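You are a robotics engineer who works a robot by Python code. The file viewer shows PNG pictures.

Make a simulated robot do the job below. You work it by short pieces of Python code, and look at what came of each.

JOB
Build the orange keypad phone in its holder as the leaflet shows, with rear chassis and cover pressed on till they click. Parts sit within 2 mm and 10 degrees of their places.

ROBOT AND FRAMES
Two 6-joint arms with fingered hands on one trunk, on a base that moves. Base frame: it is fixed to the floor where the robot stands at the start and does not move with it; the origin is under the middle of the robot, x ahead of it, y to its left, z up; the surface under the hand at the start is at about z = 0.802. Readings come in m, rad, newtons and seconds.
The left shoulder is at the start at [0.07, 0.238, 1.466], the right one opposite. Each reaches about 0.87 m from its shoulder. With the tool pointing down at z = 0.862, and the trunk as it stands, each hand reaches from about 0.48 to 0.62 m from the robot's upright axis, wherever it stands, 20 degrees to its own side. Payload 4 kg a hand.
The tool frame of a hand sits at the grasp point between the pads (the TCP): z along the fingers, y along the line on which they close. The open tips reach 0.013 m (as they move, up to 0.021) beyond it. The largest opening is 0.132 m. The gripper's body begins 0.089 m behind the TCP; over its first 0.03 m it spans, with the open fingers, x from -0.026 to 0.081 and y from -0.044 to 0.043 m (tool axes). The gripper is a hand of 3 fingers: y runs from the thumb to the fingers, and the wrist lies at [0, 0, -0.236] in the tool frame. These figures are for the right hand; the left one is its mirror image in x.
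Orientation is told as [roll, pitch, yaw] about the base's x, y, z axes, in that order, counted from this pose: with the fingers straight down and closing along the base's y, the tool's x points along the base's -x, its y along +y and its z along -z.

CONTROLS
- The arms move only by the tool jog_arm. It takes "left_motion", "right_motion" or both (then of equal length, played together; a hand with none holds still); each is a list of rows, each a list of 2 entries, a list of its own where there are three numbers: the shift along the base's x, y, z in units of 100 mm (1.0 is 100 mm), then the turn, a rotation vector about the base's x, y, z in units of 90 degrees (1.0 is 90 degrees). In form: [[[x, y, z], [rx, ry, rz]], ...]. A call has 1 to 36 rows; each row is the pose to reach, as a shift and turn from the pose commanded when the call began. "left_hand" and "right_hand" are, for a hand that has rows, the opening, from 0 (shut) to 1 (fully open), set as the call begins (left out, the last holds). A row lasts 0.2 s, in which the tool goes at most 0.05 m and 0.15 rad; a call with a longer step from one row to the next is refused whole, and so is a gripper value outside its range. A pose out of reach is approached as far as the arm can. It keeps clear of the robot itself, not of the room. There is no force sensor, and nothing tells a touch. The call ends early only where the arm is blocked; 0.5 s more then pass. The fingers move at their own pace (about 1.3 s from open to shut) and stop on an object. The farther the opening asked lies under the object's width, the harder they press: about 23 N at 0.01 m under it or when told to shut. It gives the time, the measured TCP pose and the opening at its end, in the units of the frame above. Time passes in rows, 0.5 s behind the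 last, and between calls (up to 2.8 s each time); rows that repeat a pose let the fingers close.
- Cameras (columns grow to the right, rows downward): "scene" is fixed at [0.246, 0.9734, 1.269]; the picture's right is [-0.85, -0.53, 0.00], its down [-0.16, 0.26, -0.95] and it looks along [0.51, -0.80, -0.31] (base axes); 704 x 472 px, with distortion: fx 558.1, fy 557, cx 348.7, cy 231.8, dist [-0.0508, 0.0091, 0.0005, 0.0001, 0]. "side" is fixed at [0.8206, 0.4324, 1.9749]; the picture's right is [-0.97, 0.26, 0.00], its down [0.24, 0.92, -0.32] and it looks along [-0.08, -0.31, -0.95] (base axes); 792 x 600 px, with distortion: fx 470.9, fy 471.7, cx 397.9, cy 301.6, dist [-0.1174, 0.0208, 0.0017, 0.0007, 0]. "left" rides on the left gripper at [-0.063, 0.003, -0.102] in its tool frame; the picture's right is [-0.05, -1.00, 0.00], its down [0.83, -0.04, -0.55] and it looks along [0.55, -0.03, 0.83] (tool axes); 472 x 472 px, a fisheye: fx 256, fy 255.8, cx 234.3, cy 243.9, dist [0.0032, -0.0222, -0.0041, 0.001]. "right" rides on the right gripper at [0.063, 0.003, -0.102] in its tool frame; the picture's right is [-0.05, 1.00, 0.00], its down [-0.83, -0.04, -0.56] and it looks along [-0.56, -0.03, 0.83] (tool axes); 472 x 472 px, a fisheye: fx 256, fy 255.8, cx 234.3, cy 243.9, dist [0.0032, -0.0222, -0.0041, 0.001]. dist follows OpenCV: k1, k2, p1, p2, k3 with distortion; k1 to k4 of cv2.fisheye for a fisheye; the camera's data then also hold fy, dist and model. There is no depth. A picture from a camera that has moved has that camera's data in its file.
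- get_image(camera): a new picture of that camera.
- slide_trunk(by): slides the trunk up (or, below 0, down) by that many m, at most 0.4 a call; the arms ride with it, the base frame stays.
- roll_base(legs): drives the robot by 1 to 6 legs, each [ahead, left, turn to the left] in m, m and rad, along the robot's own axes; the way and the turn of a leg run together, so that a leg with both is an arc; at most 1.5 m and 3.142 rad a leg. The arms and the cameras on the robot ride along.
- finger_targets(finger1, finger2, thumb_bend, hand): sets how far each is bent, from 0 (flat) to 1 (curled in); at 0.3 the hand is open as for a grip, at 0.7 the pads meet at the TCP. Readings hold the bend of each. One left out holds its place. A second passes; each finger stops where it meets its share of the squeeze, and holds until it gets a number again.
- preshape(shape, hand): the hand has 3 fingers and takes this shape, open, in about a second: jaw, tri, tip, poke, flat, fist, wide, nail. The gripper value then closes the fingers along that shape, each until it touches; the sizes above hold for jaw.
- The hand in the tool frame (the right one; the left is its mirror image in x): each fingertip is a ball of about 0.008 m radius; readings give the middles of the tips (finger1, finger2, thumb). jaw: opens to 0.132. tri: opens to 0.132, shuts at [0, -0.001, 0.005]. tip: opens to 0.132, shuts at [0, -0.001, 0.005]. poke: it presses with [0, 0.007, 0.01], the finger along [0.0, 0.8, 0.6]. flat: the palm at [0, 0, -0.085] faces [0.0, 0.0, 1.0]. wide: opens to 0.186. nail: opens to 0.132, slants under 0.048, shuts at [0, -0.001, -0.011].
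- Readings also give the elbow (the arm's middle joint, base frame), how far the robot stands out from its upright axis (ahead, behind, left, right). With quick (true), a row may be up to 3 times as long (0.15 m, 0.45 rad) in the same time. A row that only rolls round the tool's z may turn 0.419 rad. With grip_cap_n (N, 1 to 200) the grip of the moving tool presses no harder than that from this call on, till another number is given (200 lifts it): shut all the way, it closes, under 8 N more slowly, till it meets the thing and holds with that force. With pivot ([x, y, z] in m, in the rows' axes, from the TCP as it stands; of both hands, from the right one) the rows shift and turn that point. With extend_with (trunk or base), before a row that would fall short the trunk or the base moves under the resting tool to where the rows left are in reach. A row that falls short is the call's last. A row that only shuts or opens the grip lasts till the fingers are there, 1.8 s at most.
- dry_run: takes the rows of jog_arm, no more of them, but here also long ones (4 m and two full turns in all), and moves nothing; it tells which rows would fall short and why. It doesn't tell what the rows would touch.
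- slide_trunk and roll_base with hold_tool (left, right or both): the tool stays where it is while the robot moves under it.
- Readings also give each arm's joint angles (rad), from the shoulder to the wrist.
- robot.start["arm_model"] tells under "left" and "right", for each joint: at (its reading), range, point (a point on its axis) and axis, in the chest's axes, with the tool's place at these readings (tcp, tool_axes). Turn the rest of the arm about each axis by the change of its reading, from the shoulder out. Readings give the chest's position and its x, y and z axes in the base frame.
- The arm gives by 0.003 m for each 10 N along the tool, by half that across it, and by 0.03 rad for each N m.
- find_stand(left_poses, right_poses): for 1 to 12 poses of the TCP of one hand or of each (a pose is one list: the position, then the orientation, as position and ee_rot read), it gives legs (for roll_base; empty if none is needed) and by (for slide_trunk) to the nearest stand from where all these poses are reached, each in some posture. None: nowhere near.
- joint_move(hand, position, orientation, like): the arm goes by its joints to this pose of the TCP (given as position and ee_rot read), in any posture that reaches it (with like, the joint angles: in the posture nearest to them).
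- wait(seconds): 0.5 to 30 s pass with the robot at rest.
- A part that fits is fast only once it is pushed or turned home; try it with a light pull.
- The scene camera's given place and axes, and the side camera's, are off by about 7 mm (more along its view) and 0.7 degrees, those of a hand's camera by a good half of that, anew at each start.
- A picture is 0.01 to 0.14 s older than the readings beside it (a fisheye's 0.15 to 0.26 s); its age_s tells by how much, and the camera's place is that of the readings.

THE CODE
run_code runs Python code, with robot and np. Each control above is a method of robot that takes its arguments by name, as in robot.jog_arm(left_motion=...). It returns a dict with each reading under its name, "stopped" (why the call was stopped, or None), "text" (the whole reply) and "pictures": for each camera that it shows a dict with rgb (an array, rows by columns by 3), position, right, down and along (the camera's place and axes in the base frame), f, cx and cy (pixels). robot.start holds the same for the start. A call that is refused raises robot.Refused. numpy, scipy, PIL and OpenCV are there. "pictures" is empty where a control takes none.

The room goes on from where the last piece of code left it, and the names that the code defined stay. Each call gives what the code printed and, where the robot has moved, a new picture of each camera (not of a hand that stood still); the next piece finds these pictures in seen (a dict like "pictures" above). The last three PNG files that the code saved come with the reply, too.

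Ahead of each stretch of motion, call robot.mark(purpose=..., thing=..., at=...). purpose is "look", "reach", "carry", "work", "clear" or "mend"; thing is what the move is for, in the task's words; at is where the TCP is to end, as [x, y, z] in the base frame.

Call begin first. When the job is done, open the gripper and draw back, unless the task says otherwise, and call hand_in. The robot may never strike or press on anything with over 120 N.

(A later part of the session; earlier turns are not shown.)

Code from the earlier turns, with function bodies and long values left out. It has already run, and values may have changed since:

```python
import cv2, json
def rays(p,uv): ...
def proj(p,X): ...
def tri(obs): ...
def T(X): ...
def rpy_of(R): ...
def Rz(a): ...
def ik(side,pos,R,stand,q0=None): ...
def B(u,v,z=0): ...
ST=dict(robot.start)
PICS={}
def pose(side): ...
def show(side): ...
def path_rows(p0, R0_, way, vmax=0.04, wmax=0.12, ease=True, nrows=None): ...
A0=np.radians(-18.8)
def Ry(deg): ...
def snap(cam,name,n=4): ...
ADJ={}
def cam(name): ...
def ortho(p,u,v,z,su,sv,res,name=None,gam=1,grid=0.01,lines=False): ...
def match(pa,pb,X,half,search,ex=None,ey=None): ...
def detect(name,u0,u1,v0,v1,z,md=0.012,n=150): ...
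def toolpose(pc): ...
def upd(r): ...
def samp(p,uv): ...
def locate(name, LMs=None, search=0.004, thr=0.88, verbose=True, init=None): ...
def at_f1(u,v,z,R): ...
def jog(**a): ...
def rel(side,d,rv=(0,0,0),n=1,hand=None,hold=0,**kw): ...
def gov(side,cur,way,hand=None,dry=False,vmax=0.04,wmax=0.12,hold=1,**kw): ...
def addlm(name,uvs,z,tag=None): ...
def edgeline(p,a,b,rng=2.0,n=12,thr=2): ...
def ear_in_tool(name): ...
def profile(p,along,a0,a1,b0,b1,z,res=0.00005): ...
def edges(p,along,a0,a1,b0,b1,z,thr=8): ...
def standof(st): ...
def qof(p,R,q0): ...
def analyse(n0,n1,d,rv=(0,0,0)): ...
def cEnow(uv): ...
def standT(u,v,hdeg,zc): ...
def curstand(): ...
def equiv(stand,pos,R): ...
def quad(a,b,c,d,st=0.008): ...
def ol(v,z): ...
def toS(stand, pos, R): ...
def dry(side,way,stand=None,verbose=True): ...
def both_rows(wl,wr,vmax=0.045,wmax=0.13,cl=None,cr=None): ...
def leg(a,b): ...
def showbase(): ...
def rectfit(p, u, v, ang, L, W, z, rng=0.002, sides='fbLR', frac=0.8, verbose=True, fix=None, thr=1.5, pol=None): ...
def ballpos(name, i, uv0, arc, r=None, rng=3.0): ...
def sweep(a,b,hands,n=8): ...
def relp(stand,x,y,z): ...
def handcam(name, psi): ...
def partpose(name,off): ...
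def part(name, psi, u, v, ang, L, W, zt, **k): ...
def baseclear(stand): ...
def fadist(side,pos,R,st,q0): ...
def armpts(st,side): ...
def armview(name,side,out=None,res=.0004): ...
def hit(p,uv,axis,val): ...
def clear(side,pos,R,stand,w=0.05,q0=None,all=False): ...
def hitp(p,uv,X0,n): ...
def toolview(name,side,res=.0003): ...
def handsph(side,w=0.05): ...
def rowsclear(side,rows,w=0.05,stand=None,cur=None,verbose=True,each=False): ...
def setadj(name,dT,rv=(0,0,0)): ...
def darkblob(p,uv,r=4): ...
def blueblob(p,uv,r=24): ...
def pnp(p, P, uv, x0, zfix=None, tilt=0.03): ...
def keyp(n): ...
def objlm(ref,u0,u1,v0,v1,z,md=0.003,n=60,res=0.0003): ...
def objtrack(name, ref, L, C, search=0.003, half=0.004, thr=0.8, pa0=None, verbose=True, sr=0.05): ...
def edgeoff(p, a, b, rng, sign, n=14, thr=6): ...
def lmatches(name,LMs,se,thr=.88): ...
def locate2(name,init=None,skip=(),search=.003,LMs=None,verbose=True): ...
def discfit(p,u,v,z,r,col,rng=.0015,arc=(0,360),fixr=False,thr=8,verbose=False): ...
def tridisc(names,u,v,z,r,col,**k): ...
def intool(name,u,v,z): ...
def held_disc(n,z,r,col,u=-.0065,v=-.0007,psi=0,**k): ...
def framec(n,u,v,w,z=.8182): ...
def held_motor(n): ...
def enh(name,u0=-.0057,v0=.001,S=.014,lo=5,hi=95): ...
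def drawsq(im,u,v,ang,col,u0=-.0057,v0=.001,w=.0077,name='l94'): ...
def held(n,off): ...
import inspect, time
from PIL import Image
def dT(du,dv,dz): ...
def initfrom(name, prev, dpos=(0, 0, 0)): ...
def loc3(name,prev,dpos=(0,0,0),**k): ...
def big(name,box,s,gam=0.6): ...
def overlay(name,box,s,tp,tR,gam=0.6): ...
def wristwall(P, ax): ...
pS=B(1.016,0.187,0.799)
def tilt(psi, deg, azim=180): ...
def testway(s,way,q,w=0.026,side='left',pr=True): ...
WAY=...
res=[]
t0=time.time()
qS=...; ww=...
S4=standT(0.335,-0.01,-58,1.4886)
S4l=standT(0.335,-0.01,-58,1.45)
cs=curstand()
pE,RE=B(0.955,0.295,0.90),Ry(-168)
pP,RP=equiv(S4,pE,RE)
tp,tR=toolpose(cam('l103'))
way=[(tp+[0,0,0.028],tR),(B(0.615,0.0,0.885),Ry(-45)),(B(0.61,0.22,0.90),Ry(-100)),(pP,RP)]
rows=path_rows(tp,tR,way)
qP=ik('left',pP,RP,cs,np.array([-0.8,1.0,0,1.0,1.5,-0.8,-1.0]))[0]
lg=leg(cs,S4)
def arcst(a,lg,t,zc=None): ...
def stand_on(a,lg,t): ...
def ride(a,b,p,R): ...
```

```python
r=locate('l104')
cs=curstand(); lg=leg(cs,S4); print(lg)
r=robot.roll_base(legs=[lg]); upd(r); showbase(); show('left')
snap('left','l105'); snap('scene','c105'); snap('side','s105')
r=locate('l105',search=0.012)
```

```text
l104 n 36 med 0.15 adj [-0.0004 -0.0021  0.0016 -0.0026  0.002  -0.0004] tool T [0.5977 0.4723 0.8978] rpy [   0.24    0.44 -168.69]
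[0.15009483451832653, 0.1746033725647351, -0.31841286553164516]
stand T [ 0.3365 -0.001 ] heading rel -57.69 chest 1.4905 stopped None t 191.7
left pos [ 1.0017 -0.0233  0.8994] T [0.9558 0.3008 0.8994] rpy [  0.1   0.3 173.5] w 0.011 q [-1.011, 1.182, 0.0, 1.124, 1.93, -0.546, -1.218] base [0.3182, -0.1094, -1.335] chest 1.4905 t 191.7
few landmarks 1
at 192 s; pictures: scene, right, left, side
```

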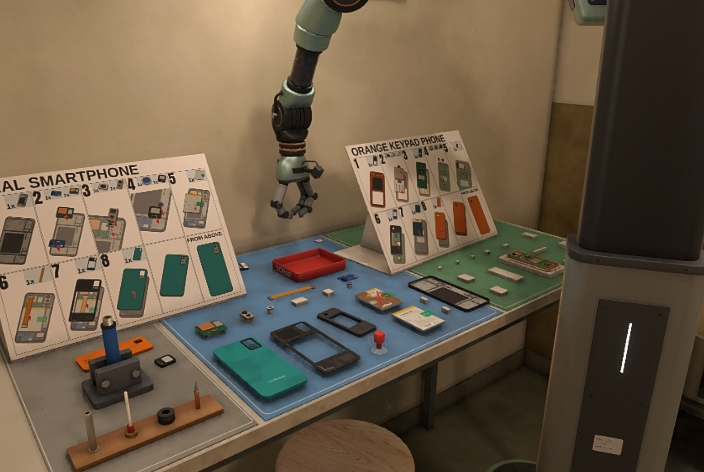

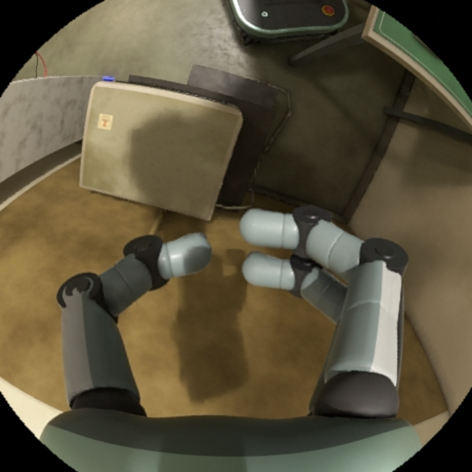

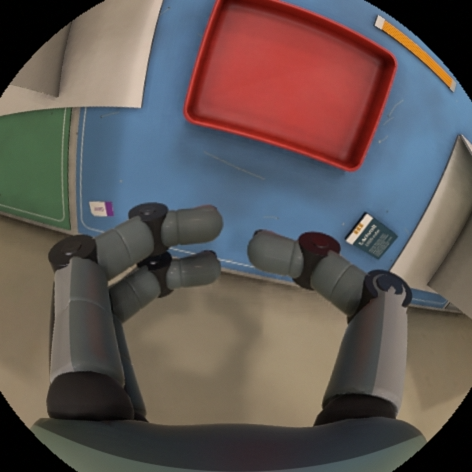

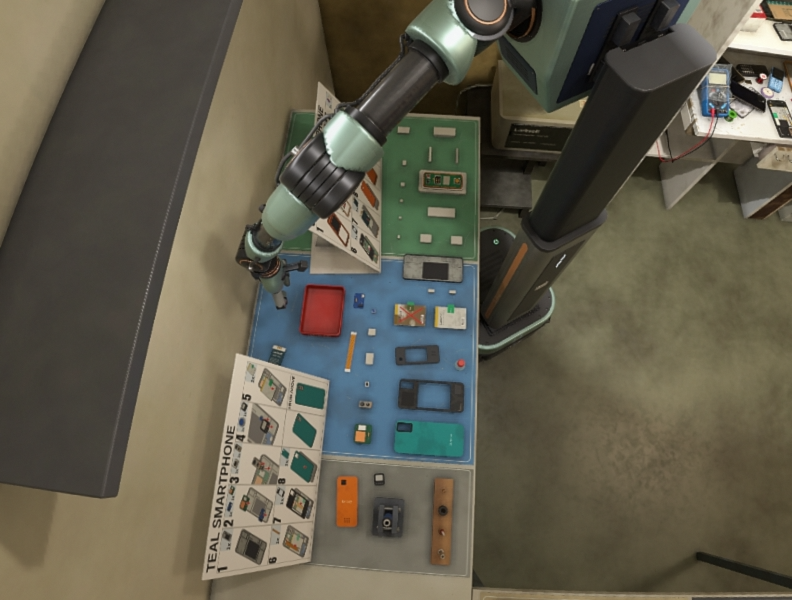

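```python
ADJ['l105']=np.zeros(6)
c=cam('l105'); tp,tR=toolpose(c); print(T(tp),np.degrees(rpy_of(tR)))
o=ortho(c,0.98,0.30,0.8005,0.2,0.42,0.00035,gam=0.8,grid=0.02)
Image.fromarray(o).save('a.png')
o1=ortho(c,1.018,0.187,0.801,0.06,0.06,0.0001,gam=0.8,grid=0.01)
o2=ortho(c,0.977,0.447,0.805,0.09,0.09,0.00015,gam=0.8,grid=0.01)
Image.fromarray(np.hstack([o1,o2[:o1.shape[0]]])).save('b.png')
print(rectfit(c,1.018,0.187,101,0.025,0.015,0.801,rng=0.004))
```

```text
[0.9544 0.3012 0.8993] [  0.15     0.2603 173.4592]
rect u 1017.36 v 186.79 ang 101.68 L 25.08 W 15.11 {'f': 10, 'b': 18, 'L': 19, 'R': 13}
(np.float64(1.017363822078711), np.float64(0.18679153309507096), np.float64(101.6762448266397), np.float64(0.025084197635553144), np.float64(0.015110695154937638))
at 192 s; pictures: a.png, b.png
```

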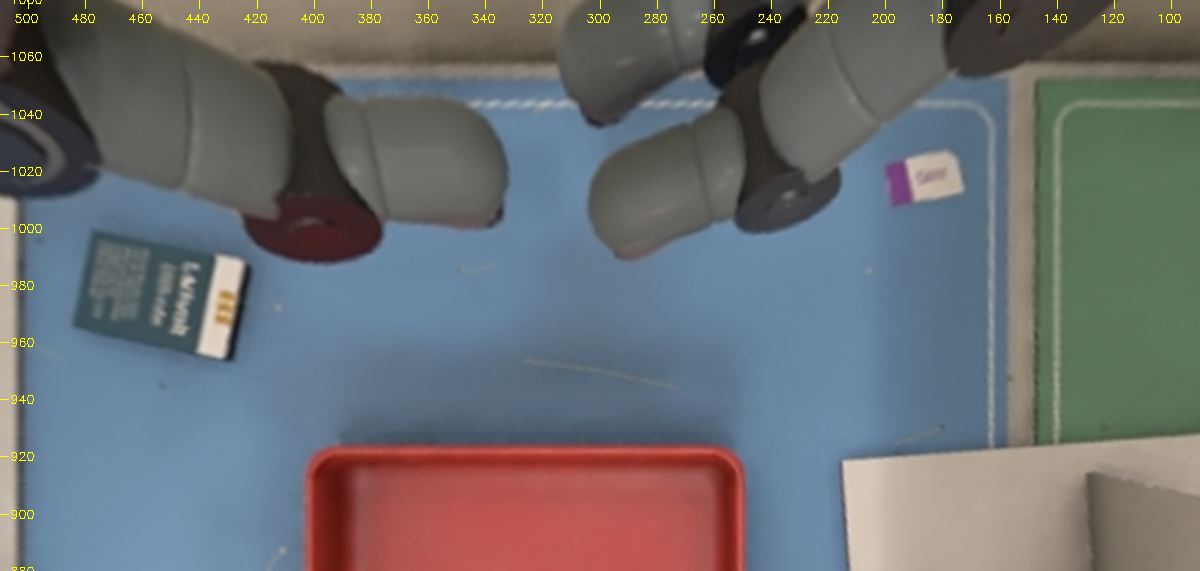

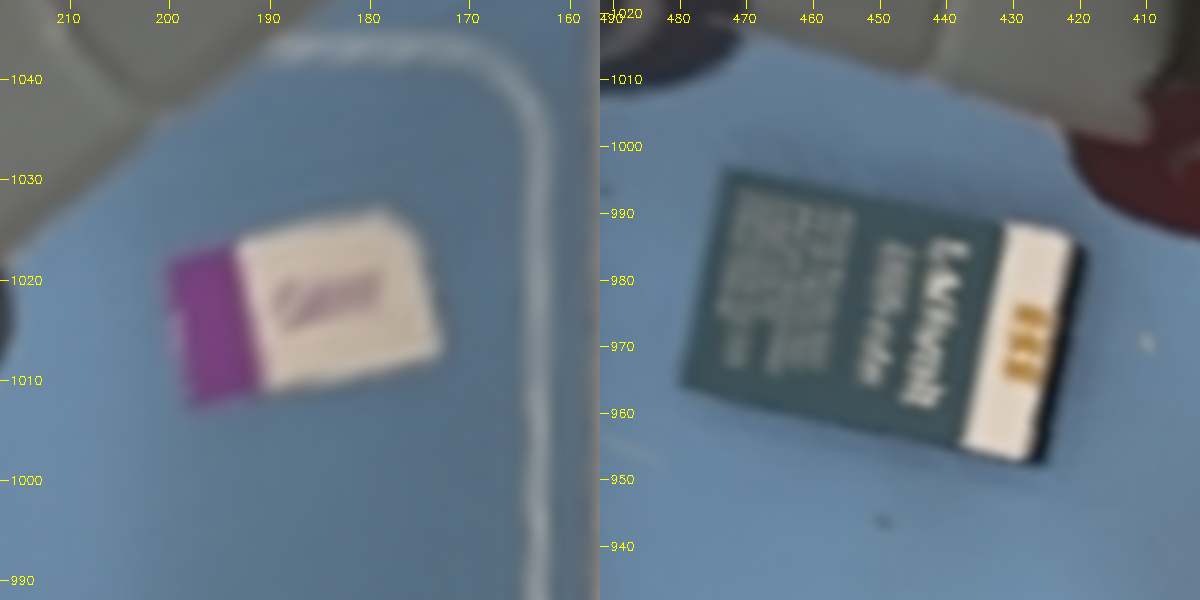

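```python
cs=curstand(); q=np.array(ST['left_joint angles'])
psiS=101.7+90-360
for zc in (1.49,1.475,1.46,1.45,1.44,1.43):
    s=(cs[0],cs[1],cs[2],zc)
    for tl in (1.5,):
        p=B(1.0164,0.1868,0.7975); R=tilt(psiS,tl)
        c,qq,e=clear('left',p,R,s,w=0.026,q0=np.array([-0.3,0.9,0,0.7,1.2,-0.9,-1.2]),all=True); P=ik('left',p,R,s,qq)[2]
        print(zc,tl,c,qq.round(2),round(float(e),4),np.round(wristwall(P,None),3))
print(ST['left_fingertips'],ST['left_bend'])
tp,tR=pose('left'); print([(tR.T@(np.array(x)-tp)*1000).round(1) for x in ST['left_fingertips']])
```

```text
1.49 1.5 {'orange': (0.038, 19), 'orange_back': (0.054, 13), 'wall': (0.001, 12)} [ 0.15  0.74  0.    0.19  1.16 -0.78 -1.51] 0.0026 [ 0.01  15.122 45.459]
1.475 1.5 {'orange': (0.031, 19), 'orange_back': (0.054, 13), 'wall': (0.001, 12)} [-0.04  0.78  0.    0.49  1.17 -0.84 -1.31] 0.0 [ 0.012  3.564 42.195]
1.46 1.5 {'orange': (0.029, 19), 'orange_back': (0.054, 13), 'wall': (0.001, 12)} [-0.16  0.82  0.    0.66  1.19 -0.87 -1.2 ] 0.0 [ 0.013 -2.861 40.715]
1.45 1.5 {'orange': (0.028, 19), 'orange_back': (0.054, 13), 'wall': (0.001, 12)} [-0.22  0.85  0.    0.74  1.21 -0.88 -1.14] 0.0 [ 0.011 -6.021 40.114]
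1.44 1.5 {'orange': (0.028, 19), 'orange_back': (0.054, 13), 'wall': (0.001, 12)} [-0.28  0.88  0.    0.82  1.23 -0.88 -1.09] 0.0 [ 0.009 -8.724 39.728]
1.43 1.5 {'orange': (0.028, 19), 'orange_back': (0.054, 13), 'wall': (0.001, 12)} [-0.33  0.91  0.    0.88  1.25 -0.88 -1.05] 0.0 [  0.008 -11.112  39.534]
[[-0.0118, 0.0129, -0.0114], [0.0115, 0.013, -0.0117], [0.0002, -0.0132, -0.0123]] [0.72, 0.72, 0.57]
[array([-1015.6,    77.1,   905.9]), array([-992.5,   74.4,  906.3]), array([-1000.7,   101.7,   906.9])]
at 192 s; pictures: none, as the robot has not moved
```

```python
snap('left','l105b',16); ADJ['l105b']=np.zeros(6)
bx3=(165,195,300,300)
Image.fromarray(big('l105b',bx3,9,0.8)).save('a.png')
snap('right','r105',12)
Image.fromarray(big('r105',(165,195,300,300),9,0.8)).save('b.png')
print(ST['right_fingertips'],ST['right_width'],ST['right_shape'])
```

```text
[[0.0122, 0.0142, -0.0109], [-0.0121, 0.0148, -0.0106], [0.0008, -0.0146, -0.0112]] 0.0127 nail
at 192 s; pictures: a.png, b.png
```

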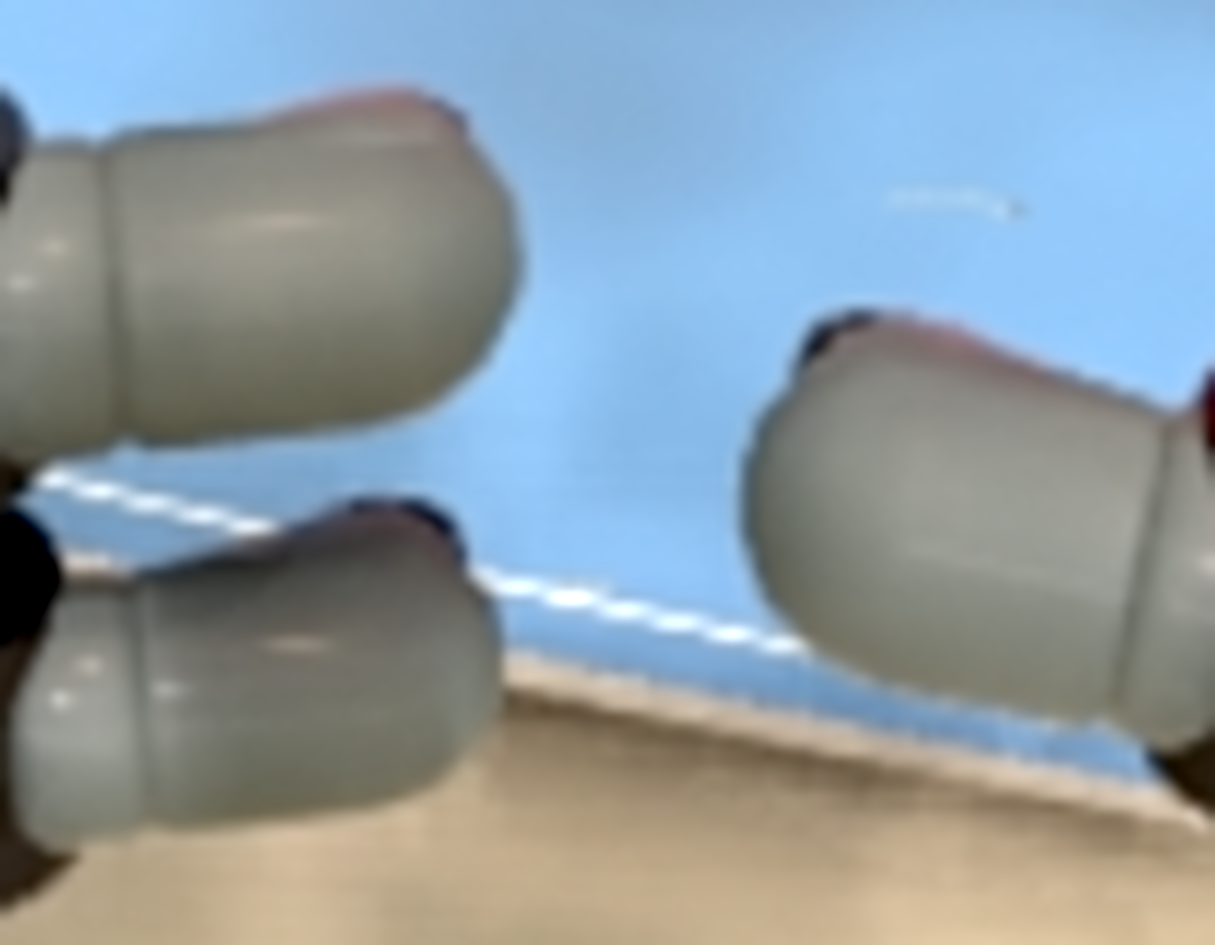

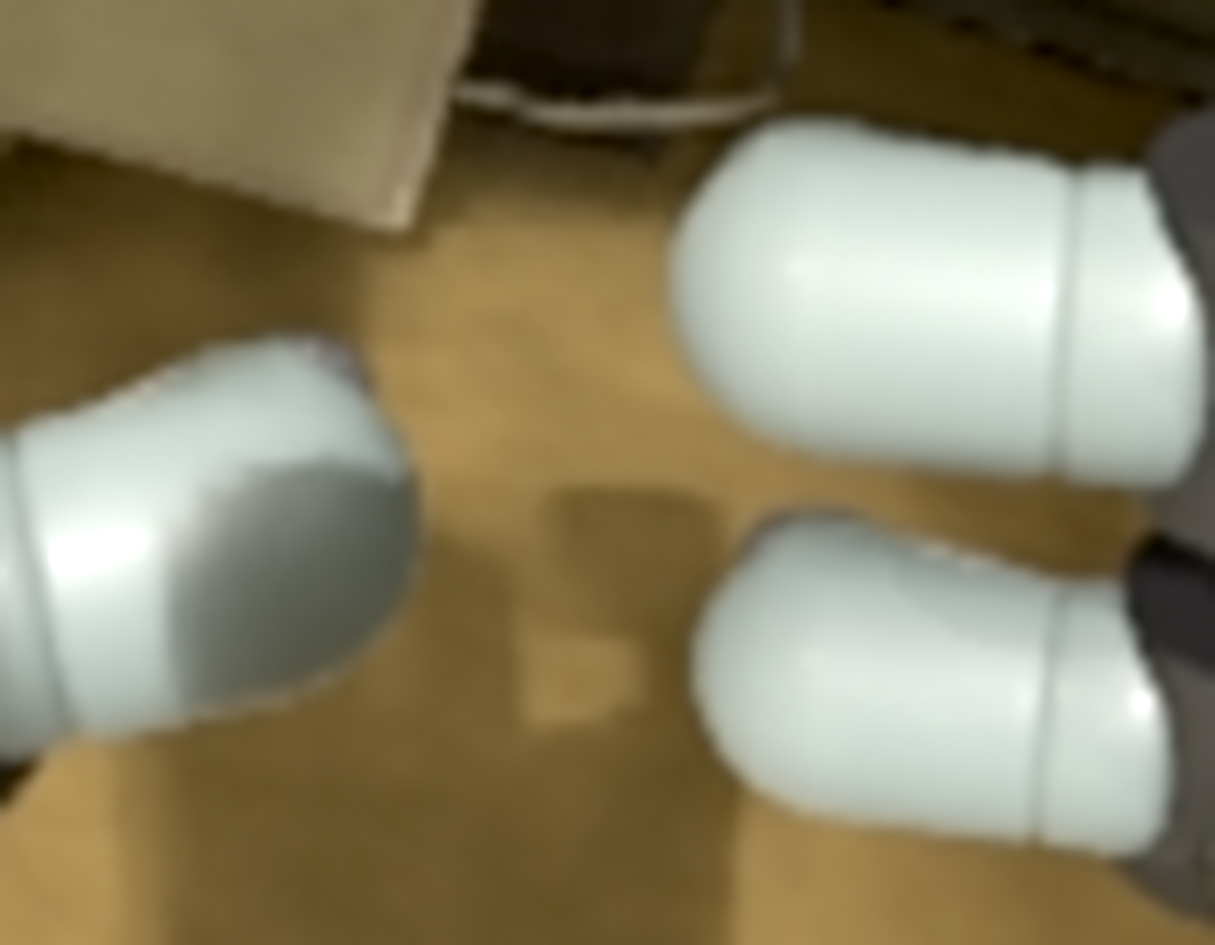

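```python
c=cam('l105b'); tp,tR=toolpose(c)
for nm,uv in [('thumb',(165+830/9-0.5,195+320/9-0.5)),('f2',(165+438/9-0.5,195+505/9-0.5)),('f1',(165+440/9-0.5,195+103/9-0.5))]:
    d=np.ravel(rays(c,np.array([uv]))); o=tR.T@(np.array(c['position'])-tp); dd=tR.T@d
    print(nm,[((o+dd*(z-o[2])/dd[2])*1000).round(1) for z in (-0.0045,-0.0033,-0.002)])
```

```text
thumb [array([ -6.1, -10.2,  -4.5]), array([ -5.4, -10.4,  -3.3]), array([ -4.6, -10.5,  -2. ])]
f2 [array([ 6.1,  8.9, -4.5]), array([ 7. ,  9. , -3.3]), array([ 7.9,  9.1, -2. ])]
f1 [array([-16.7,   9.1,  -4.5]), array([-16.2,   9.2,  -3.3]), array([-15.6,   9.3,  -2. ])]
at 192 s; pictures: none, as the robot has not moved
```

```python
r=robot.slide_trunk(by=-0.035); upd(r); show('left')
psiS=101.7+90-360
pHov=B(1.0105,0.1857,0.820)
cur=(toolpose(cam('l105'))[0]+[0,0,ST['chest position'][2]-1.4905],toolpose(cam('l105'))[1])
way=[(B(0.992,0.235,0.845),Ry(psiS)),(pHov,Ry(psiS))]
rows=path_rows(cur[0],cur[1],way,vmax=0.025)
o=rowsclear('left',rows,w=0.026,cur=cur)
print(robot.dry_run(left_motion=rows)['text'][:100])
r=jog(left_motion=rows+[rows[-1]]*2,left_hand=0.2); show('left')
print(T(np.array(ST['left_elbow'])).round(3))
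snap('left','l106',8); ADJ['l106']=np.zeros(6)
c=cam('l106'); tp,tR=toolpose(c); print(T(tp))
x=rectfit(c,1.0174,0.1868,101.7,0.025,0.015,0.801,rng=0.004)
Image.fromarray(ortho(c,1.018,0.187,0.801,0.06,0.06,0.0001,gam=0.8,grid=0.01)).save('a.png')
```

```text
left pos [ 1.0019 -0.023   0.8639] T [0.9559 0.3011 0.8639] rpy [  0.1   0.3 173.5] w 0.011 q [-0.997, 1.173, 0.0, 1.117, 1.916, -0.553, -1.218] base [0.3181, -0.1094, -1.335] chest 1.4562 t 192.8
left 7 rows; min clear (d,sphere,row) {'wall': (0.001, 12, 6), 'tray': (0.048, 0, 0), 'orange': (0.045, 17, 6), 'orange_back': (0.057, 13, 6)} ikerr 0.0 q6 min -0.91 q2 0.9 1.16 elbow min 0.86 q7 -1.16 -1.05
every row is in reach
left fingertips at the last pose, as now bent (base frame): [[1.004, -0.162, 0
left pos [ 1.0162 -0.1516  0.8187] T [1.0108 0.184  0.8187] rpy [  0.1   0.1 173. ] w 0.0247 q [-0.305, 0.902, 0.0, 0.852, 1.255, -0.902, -1.077] base [0.3181, -0.1094, -1.335] chest 1.4562 t 194.6
[0.769 0.229 1.256]
[1.0099 0.1841 0.8199]
rect u 1018.46 v 188.46 ang 102.35 L 25.49 W 15.56 {'f': 18, 'b': 21, 'L': 12, 'R': 21}
at 195 s; pictures: scene, right, left, side, a.png
```

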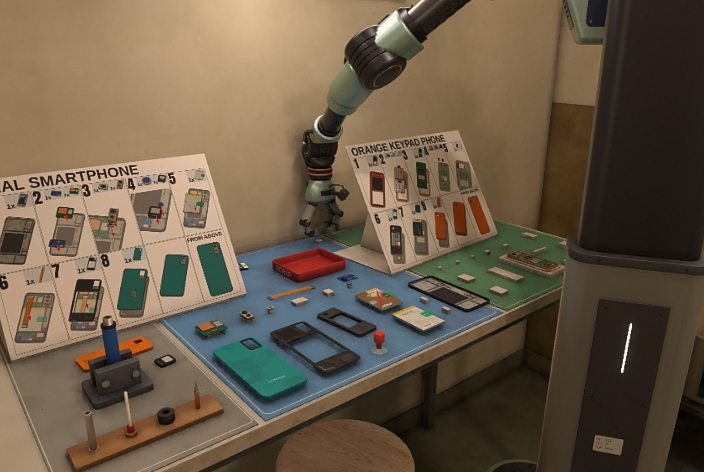

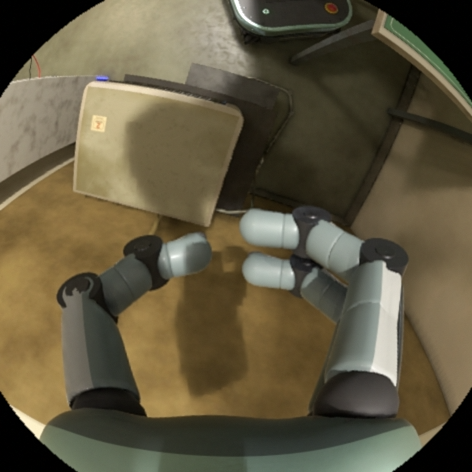

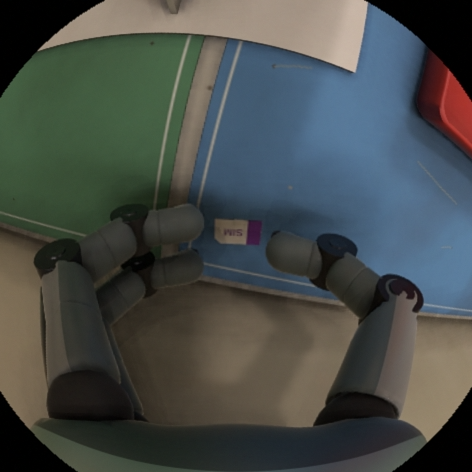

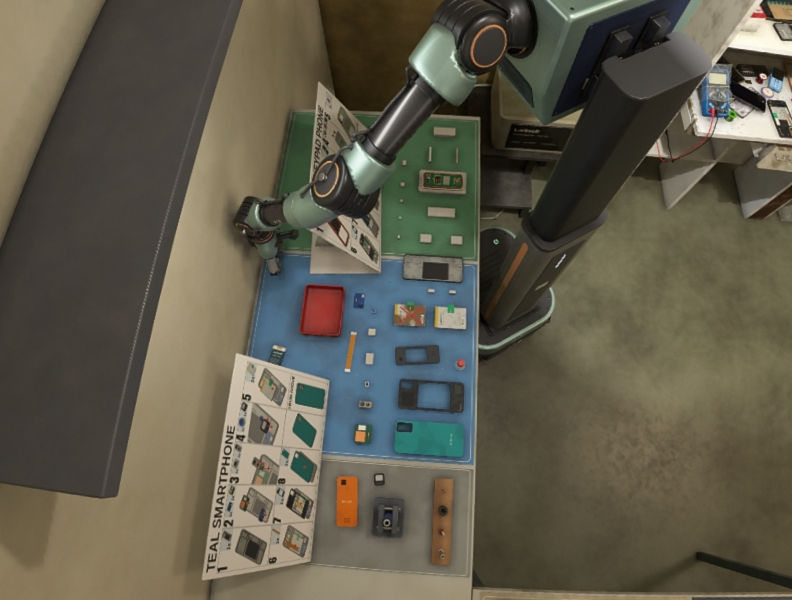

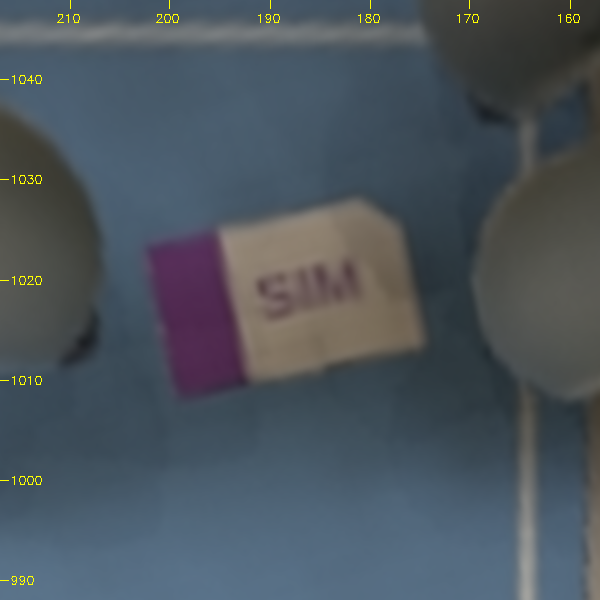

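```python
c=cam('l106')
for z in (0.802,0.803,0.804):
    x=rectfit(c,1.018-(z-0.801)*0.55,0.188,102,0.025,0.015,z,rng=0.002,frac=0.6)
# two-view triangulation of mat features
Lm=detect('l106',0.90,1.05,0.13,0.33,0.802,md=0.008,n=40)
c5=cam('l105b'); out=[]
for l in Lm:
    X=l['X']; m=match(c,c5,X,0.006,0.006)
    if m is None: continue
    out.append((l,m))
print(out[0][1] if out else None)
for l,m in out:
    try:
        if m[1]>0.85 if np.isscalar(m[1]) else True:
            X,e=tri([(c,np.ravel(l['uv'])),(c5,np.ravel(m[0]))]); print((T(X)*1000).round(1),e,np.round(m[1:],2))
    except Exception as ex: print(ex)
Image.fromarray(ortho(c,1.05,0.25,0.8,0.05,0.25,0.0002,gam=0.6,grid=0.01)).save('a.png')
```

```text
rect u 1017.87 v 188.29 ang 102.43 L 25.33 W 15.40 {'f': 20, 'b': 25, 'L': 15, 'R': 24}
rect u 1017.30 v 188.12 ang 102.72 L 25.11 W 15.22 {'f': 21, 'b': 25, 'L': 15, 'R': 23}
rect u 1016.71 v 187.97 ang 102.49 L 24.91 W 15.14 {'f': 19, 'b': 25, 'L': 12, 'R': 23}
(array([139.3896, 104.6363]), 0.9677936434745789)
[916.4 215.8 805.4] [array([-0.1, -1. ]), array([0.2, 0.6])] [0.97]
[927.2 141.3 802.9] [array([0., 0.]), array([-0., -0.])] [0.99]
[1021.4  191.8  803.6] [array([ 0.2, -0.9]), array([-0.1,  0.5])] [0.97]
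[925.8 163.5 802.7] [array([0. , 0.1]), array([-0., -0.])] [0.98]
[1010.3  189.7  803.6] [array([ 0.1, -1. ]), array([-0.1,  0.6])] [0.98]
[1012.7  176.6  804.3] [array([ 0.2, -1. ]), array([-0.1,  0.6])] [0.97]
[1021.8  180.   804.9] [array([ 0.2, -1.1]), array([-0.1,  0.6])] [0.92]
[948.2 156.1 800.6] [array([-0.3, -1.2]), array([0.2, 0.6])] [0.96]
[928.2 182.2 802.3] [array([-0.2, -0.7]), array([0.1, 0.3])] [0.95]
at 195 s; pictures: a.png
```

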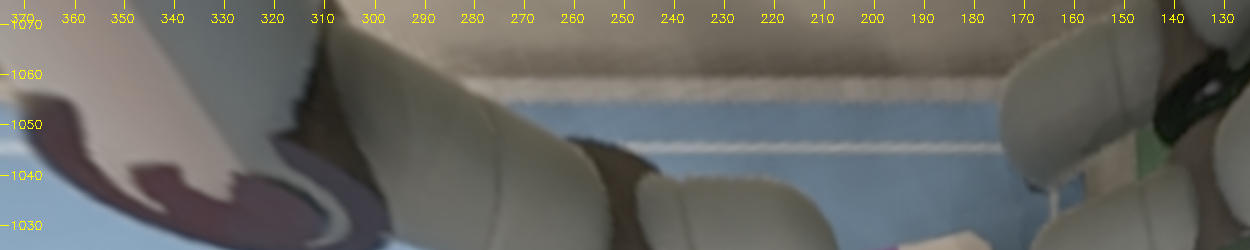

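```python
rel('left',dT(0.0012,0.0021,-0.0192),rv=(0,0,np.radians(0.5)),n=4,hold=2)
snap('left','l107',8); ADJ['l107']=np.zeros(6)
c=cam('l107'); tp,tR=toolpose(c); print(T(tp))
for z in (0.8024,0.8034,0.8044):
    x=rectfit(c,1.017-(z-0.8034)*0.6,0.188,102.5,0.025,0.015,z,rng=0.002,frac=0.6)
Image.fromarray(ortho(c,1.018,0.187,0.8034,0.06,0.06,0.0001,gam=0.7,grid=0.01)).save('a.png')
```

```text
left pos [ 1.0179 -0.1489  0.7995] T [1.0116 0.1871 0.7995] rpy [  0.2   0.  173.5] w 0.0247 q [-0.188, 0.845, 0.0, 0.691, 1.22, -0.897, -1.18] base [0.3181, -0.1094, -1.335] chest 1.4561 t 196.0
[1.0111 0.187  0.8019]
rect u 1017.04 v 187.87 ang 104.49 L 25.32 W 15.42 {'f': 18, 'b': 25, 'L': 22, 'R': 16}
rect u 1016.38 v 187.71 ang 104.45 L 25.08 W 15.27 {'f': 17, 'b': 24, 'L': 22, 'R': 16}
rect u 1015.72 v 187.56 ang 104.55 L 24.84 W 15.11 {'f': 14, 'b': 25, 'L': 22, 'R': 16}
at 196 s; pictures: scene, left, side, a.png
```

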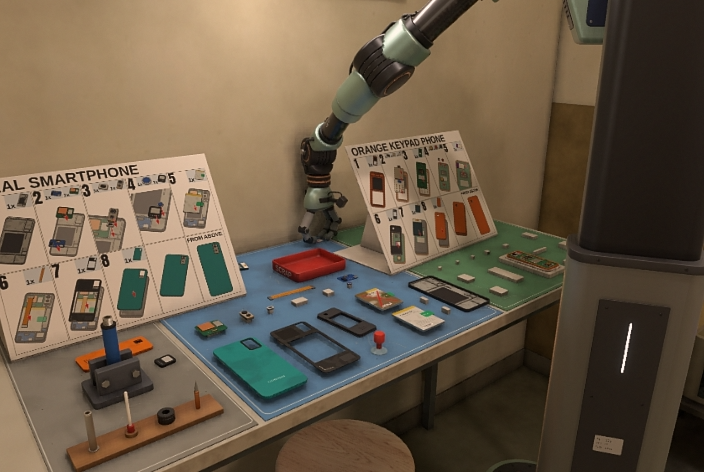

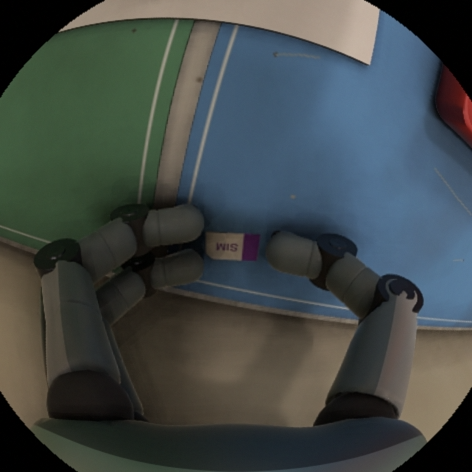

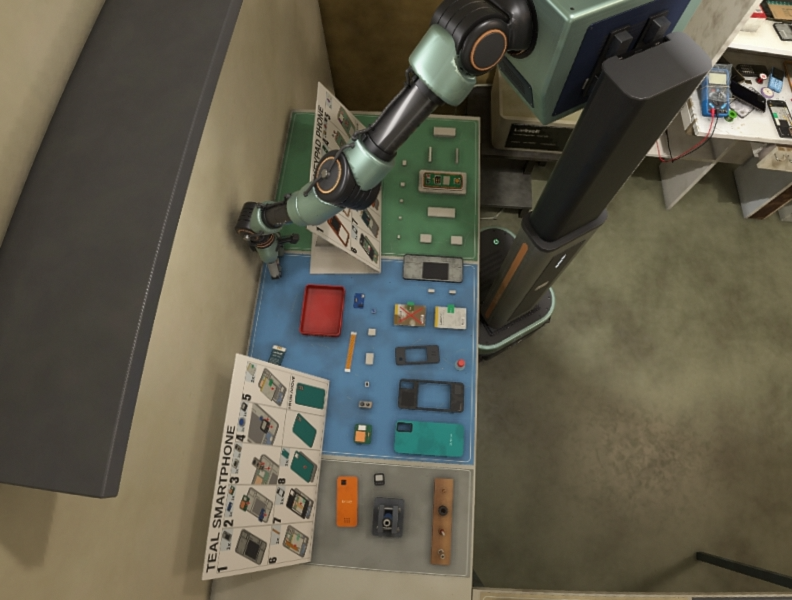

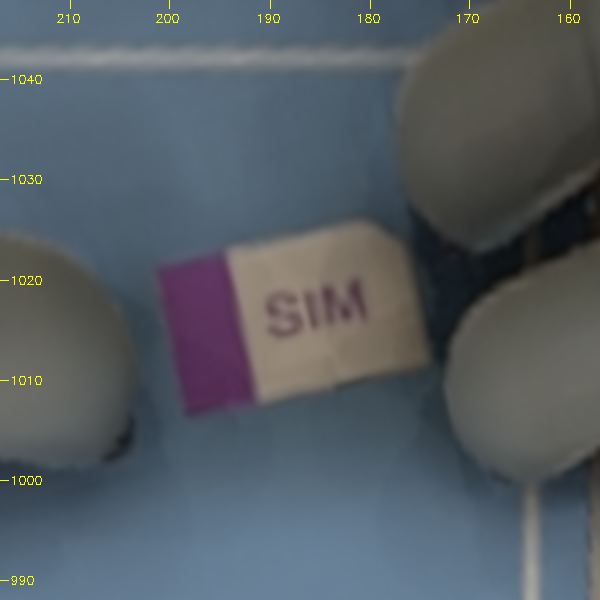

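```python
rel('left',dT(-0.0007,-0.0008,-0.0029),n=1,hold=2)
snap('left','l108',8); ADJ['l108']=np.zeros(6)
c=cam('l108'); tp,tR=toolpose(c); print(T(tp))
print(ST['left_fingertips'],ST['left_bend'])
for z in (tp[2]+0.003,tp[2]+0.004,tp[2]+0.005):
    x=rectfit(c,1.016,0.188,102.5,0.025,0.015,z,rng=0.002,frac=0.6); intool('l108',x[0],x[1],z)
bx4=(175,195,295,295)
Image.fromarray(np.hstack([big('l107',bx4,6,0.7),big('l108',bx4,6,0.7)])).save('a.png')
```

```text
left pos [ 1.0177 -0.1501  0.7987] T [1.0118 0.1859 0.7987] rpy [  0.2   0.1 173.5] w 0.0267 q [-0.183, 0.841, 0.0, 0.686, 1.216, -0.894, -1.182] base [0.3181, -0.1094, -1.335] chest 1.4562 t 197.1
[1.01   0.1868 0.8   ]
[[-0.0118, 0.0211, -0.0109], [0.0122, 0.0212, -0.0108], [-0.0002, -0.0224, -0.0119]] [0.67, 0.67, 0.51]
rect u 1016.16 v 188.31 ang 103.36 L 24.86 W 15.14 {'f': 23, 'b': 23, 'L': 18, 'R': 19}
in tool [ 6.37 -0.11 -2.99]
rect u 1015.49 v 188.14 ang 103.59 L 24.60 W 15.01 {'f': 20, 'b': 23, 'L': 19, 'R': 19}
in tool [ 5.68 -0.09 -3.99]
rect u 1014.82 v 187.97 ang 103.76 L 24.33 W 14.87 {'f': 21, 'b': 24, 'L': 19, 'R': 19}
in tool [ 4.99 -0.06 -4.99]
at 197 s; pictures: scene, side, a.png
```

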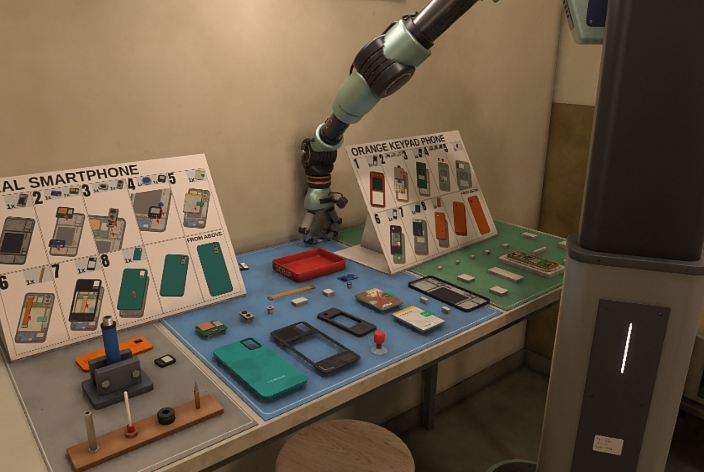

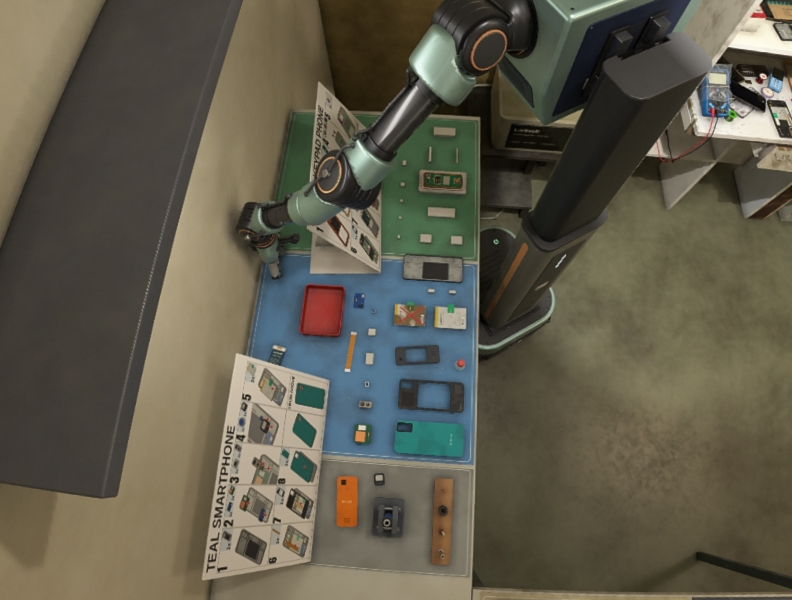

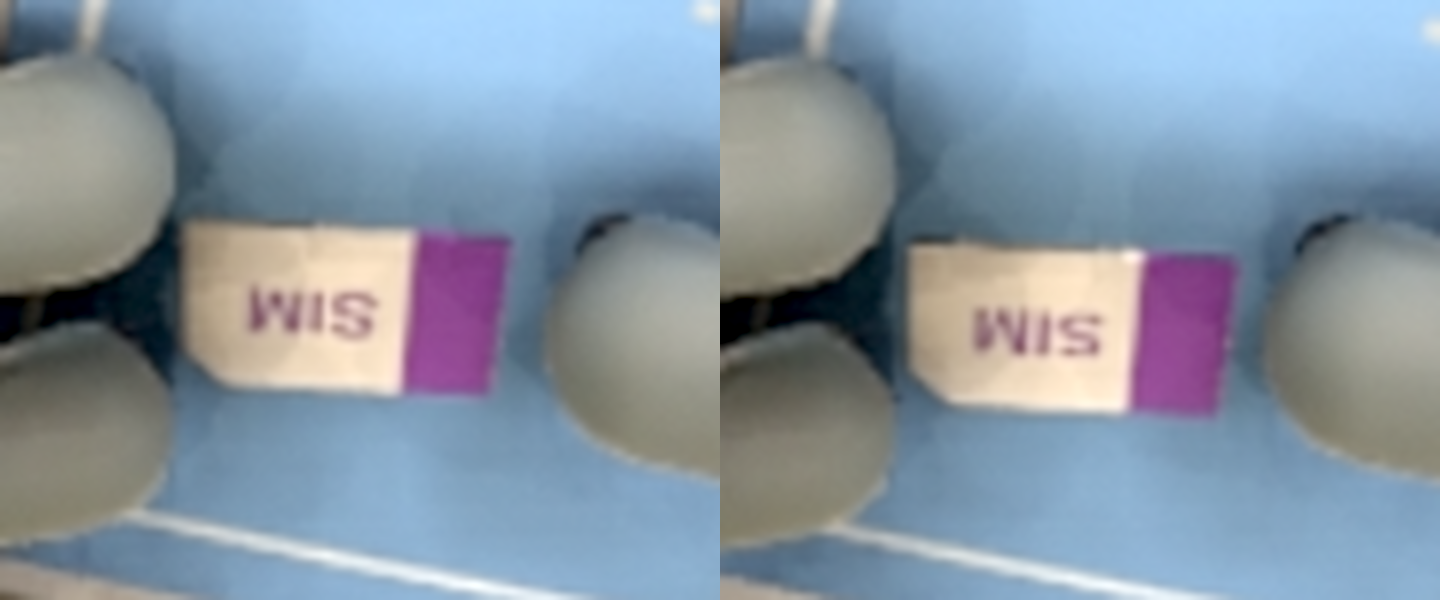

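```python
rel('left',(0,0,0),n=1,hand=0.0,hold=2,grip_cap_n=5)
print(ST['left_fingertips'],ST['left_bend'])
snap('left','l109',8); ADJ['l109']=np.zeros(6)
Image.fromarray(np.hstack([big('l108',bx4,6,0.7),big('l109',bx4,6,0.7)])).save('a.png')
```

```text
left pos [ 1.0164 -0.151   0.7998] T [1.0108 0.1846 0.7998] rpy [  0.2   0.1 173.5] w 0.0154 q [-0.187, 0.841, 0.0, 0.689, 1.216, -0.894, -1.18] base [0.3181, -0.1094, -1.335] chest 1.457 t 198.2
[[-0.0127, 0.0096, -0.0111], [0.013, 0.0174, -0.0104], [0.0003, -0.0202, -0.012]] [0.74, 0.7, 0.52]
at 198 s; pictures: scene, left, side, a.png
```

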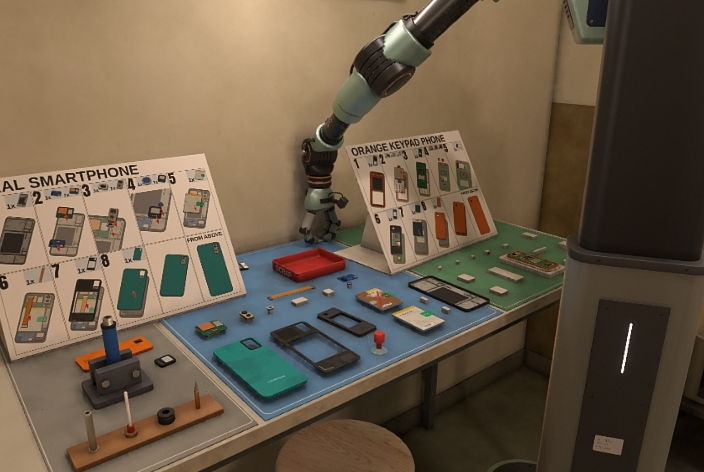

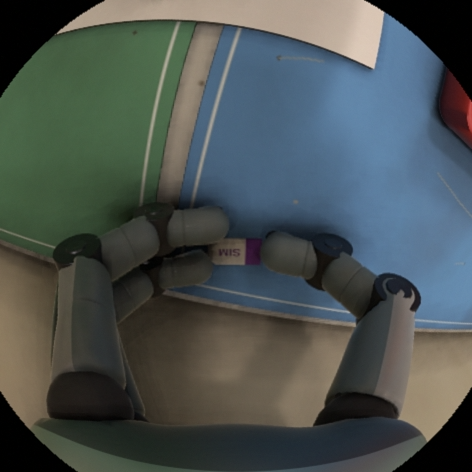

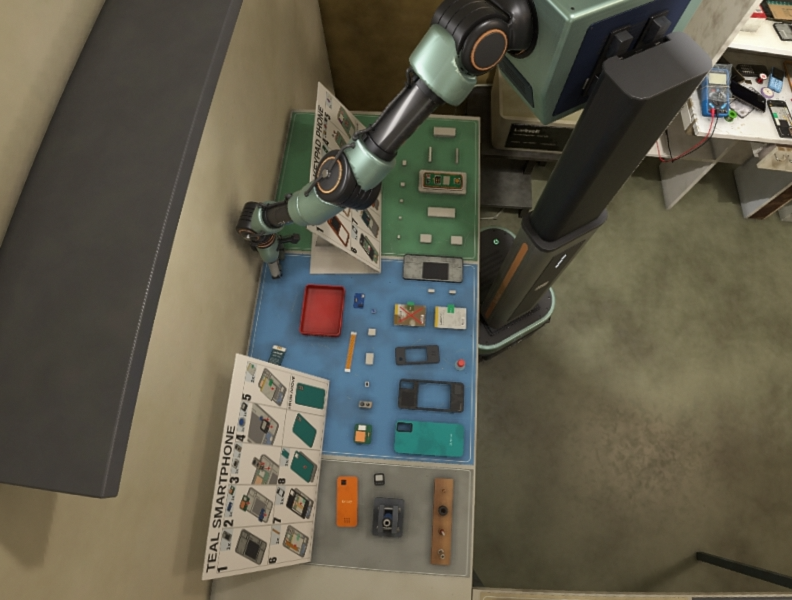

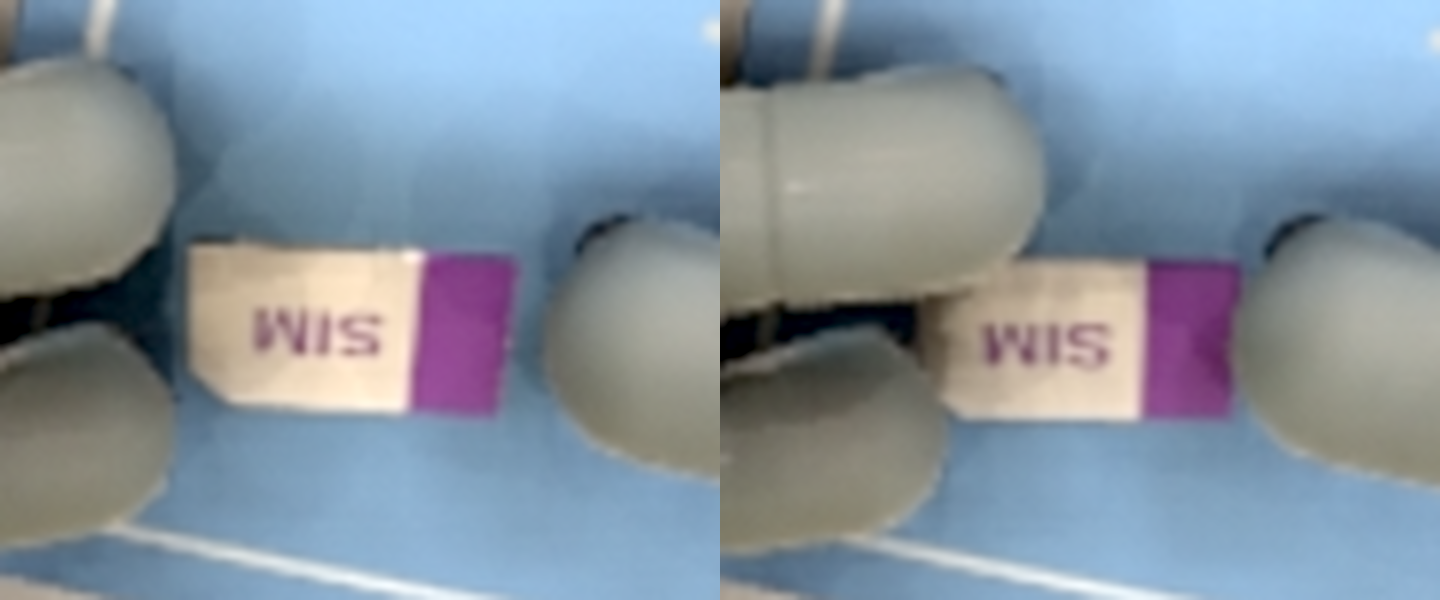

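```python
snap('left','l109b',12); ADJ['l109b']=np.zeros(6)
print(PICS['l109b']['st'] if not isinstance(PICS['l109b']['st'],dict) else {k:v for k,v in PICS['l109b']['st'].items() if 'left_' in k})
r=robot.get_image(camera='left'); print({k:v for k,v in r.items() if k not in('pictures',)})
Image.fromarray(np.hstack([big('l109',bx4,6,0.7),big('l109b',bx4,6,0.7)])).save('a.png')
h=handcam('l109b',-167.5)
c=cam('l109b'); tp,tR=toolpose(c)
def toolortho(name,z,x0=-0.015,x1=0.025,y0=-0.03,y1=0.03,res=0.00005,gam=0.7):
    c=cam(name); tp,tR=toolpose(c)
    xs=np.arange(x0,x1,res); ys=np.arange(y1,y0,-res)
    Xg,Yg=np.meshgrid(xs,ys,indexing='ij')
    P=tp+np.stack([Xg,Yg,np.full_like(Xg,z)],-1)@tR.T
    uv=proj(c,P.reshape(-1,3)).reshape(Xg.shape+(2,)).astype(np.float32)
    im=cv2.remap(np.array(PICS[name]['fl'],np.float32),uv[...,0],uv[...,1],cv2.INTER_LANCZOS4)
    lo,hi=np.percentile(im,0.3),np.percentile(im,99.7)
    im=np.ascontiguousarray((255*np.clip((im-lo)/(hi-lo),0,1)**gam).astype(np.uint8))
    for x in np.arange(np.ceil(x0/0.005)*0.005,x1,0.005):
        i=int((x-x0)/res); cv2.line(im,(0,i),(12,i),(255,255,0),1); cv2.putText(im,'%d'%round(x*1000),(14,i+5),0,0.45,(255,255,0),1)
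    for y in np.arange(np.ceil(y0/0.005)*0.005,y1,0.005):
        j=int((y1-y)/res); cv2.line(im,(j,0),(j,12),(255,255,0),1); cv2.putText(im,'%d'%round(y*1000),(j-10,28),0,0.45,(255,255,0),1)
    return im
Image.fromarray(toolortho('l109b',-0.0035)).save('b.png')
```

```text
{'left_position': [1.0164, -0.151, 0.7998], 'left_ee_rot': [0.004, 0.002, 3.028], 'left_width': 0.0154, 'left_shape': 'nail', 'left_bend': [0.74, 0.7, 0.52], 'left_fingertips': [[-0.0127, 0.0096, -0.0111], [0.013, 0.0174, -0.0104], [0.0003, -0.0202, -0.012]], 'left_joint angles': [-0.187, 0.841, 0.0, 0.689, 1.216, -0.894, -1.18], 'left_elbow': [0.7928, -0.0544, 1.2403]}
{'stopped': None, 'text': 'taken', 'taken': ''}
at 198 s; pictures: a.png, b.png
```

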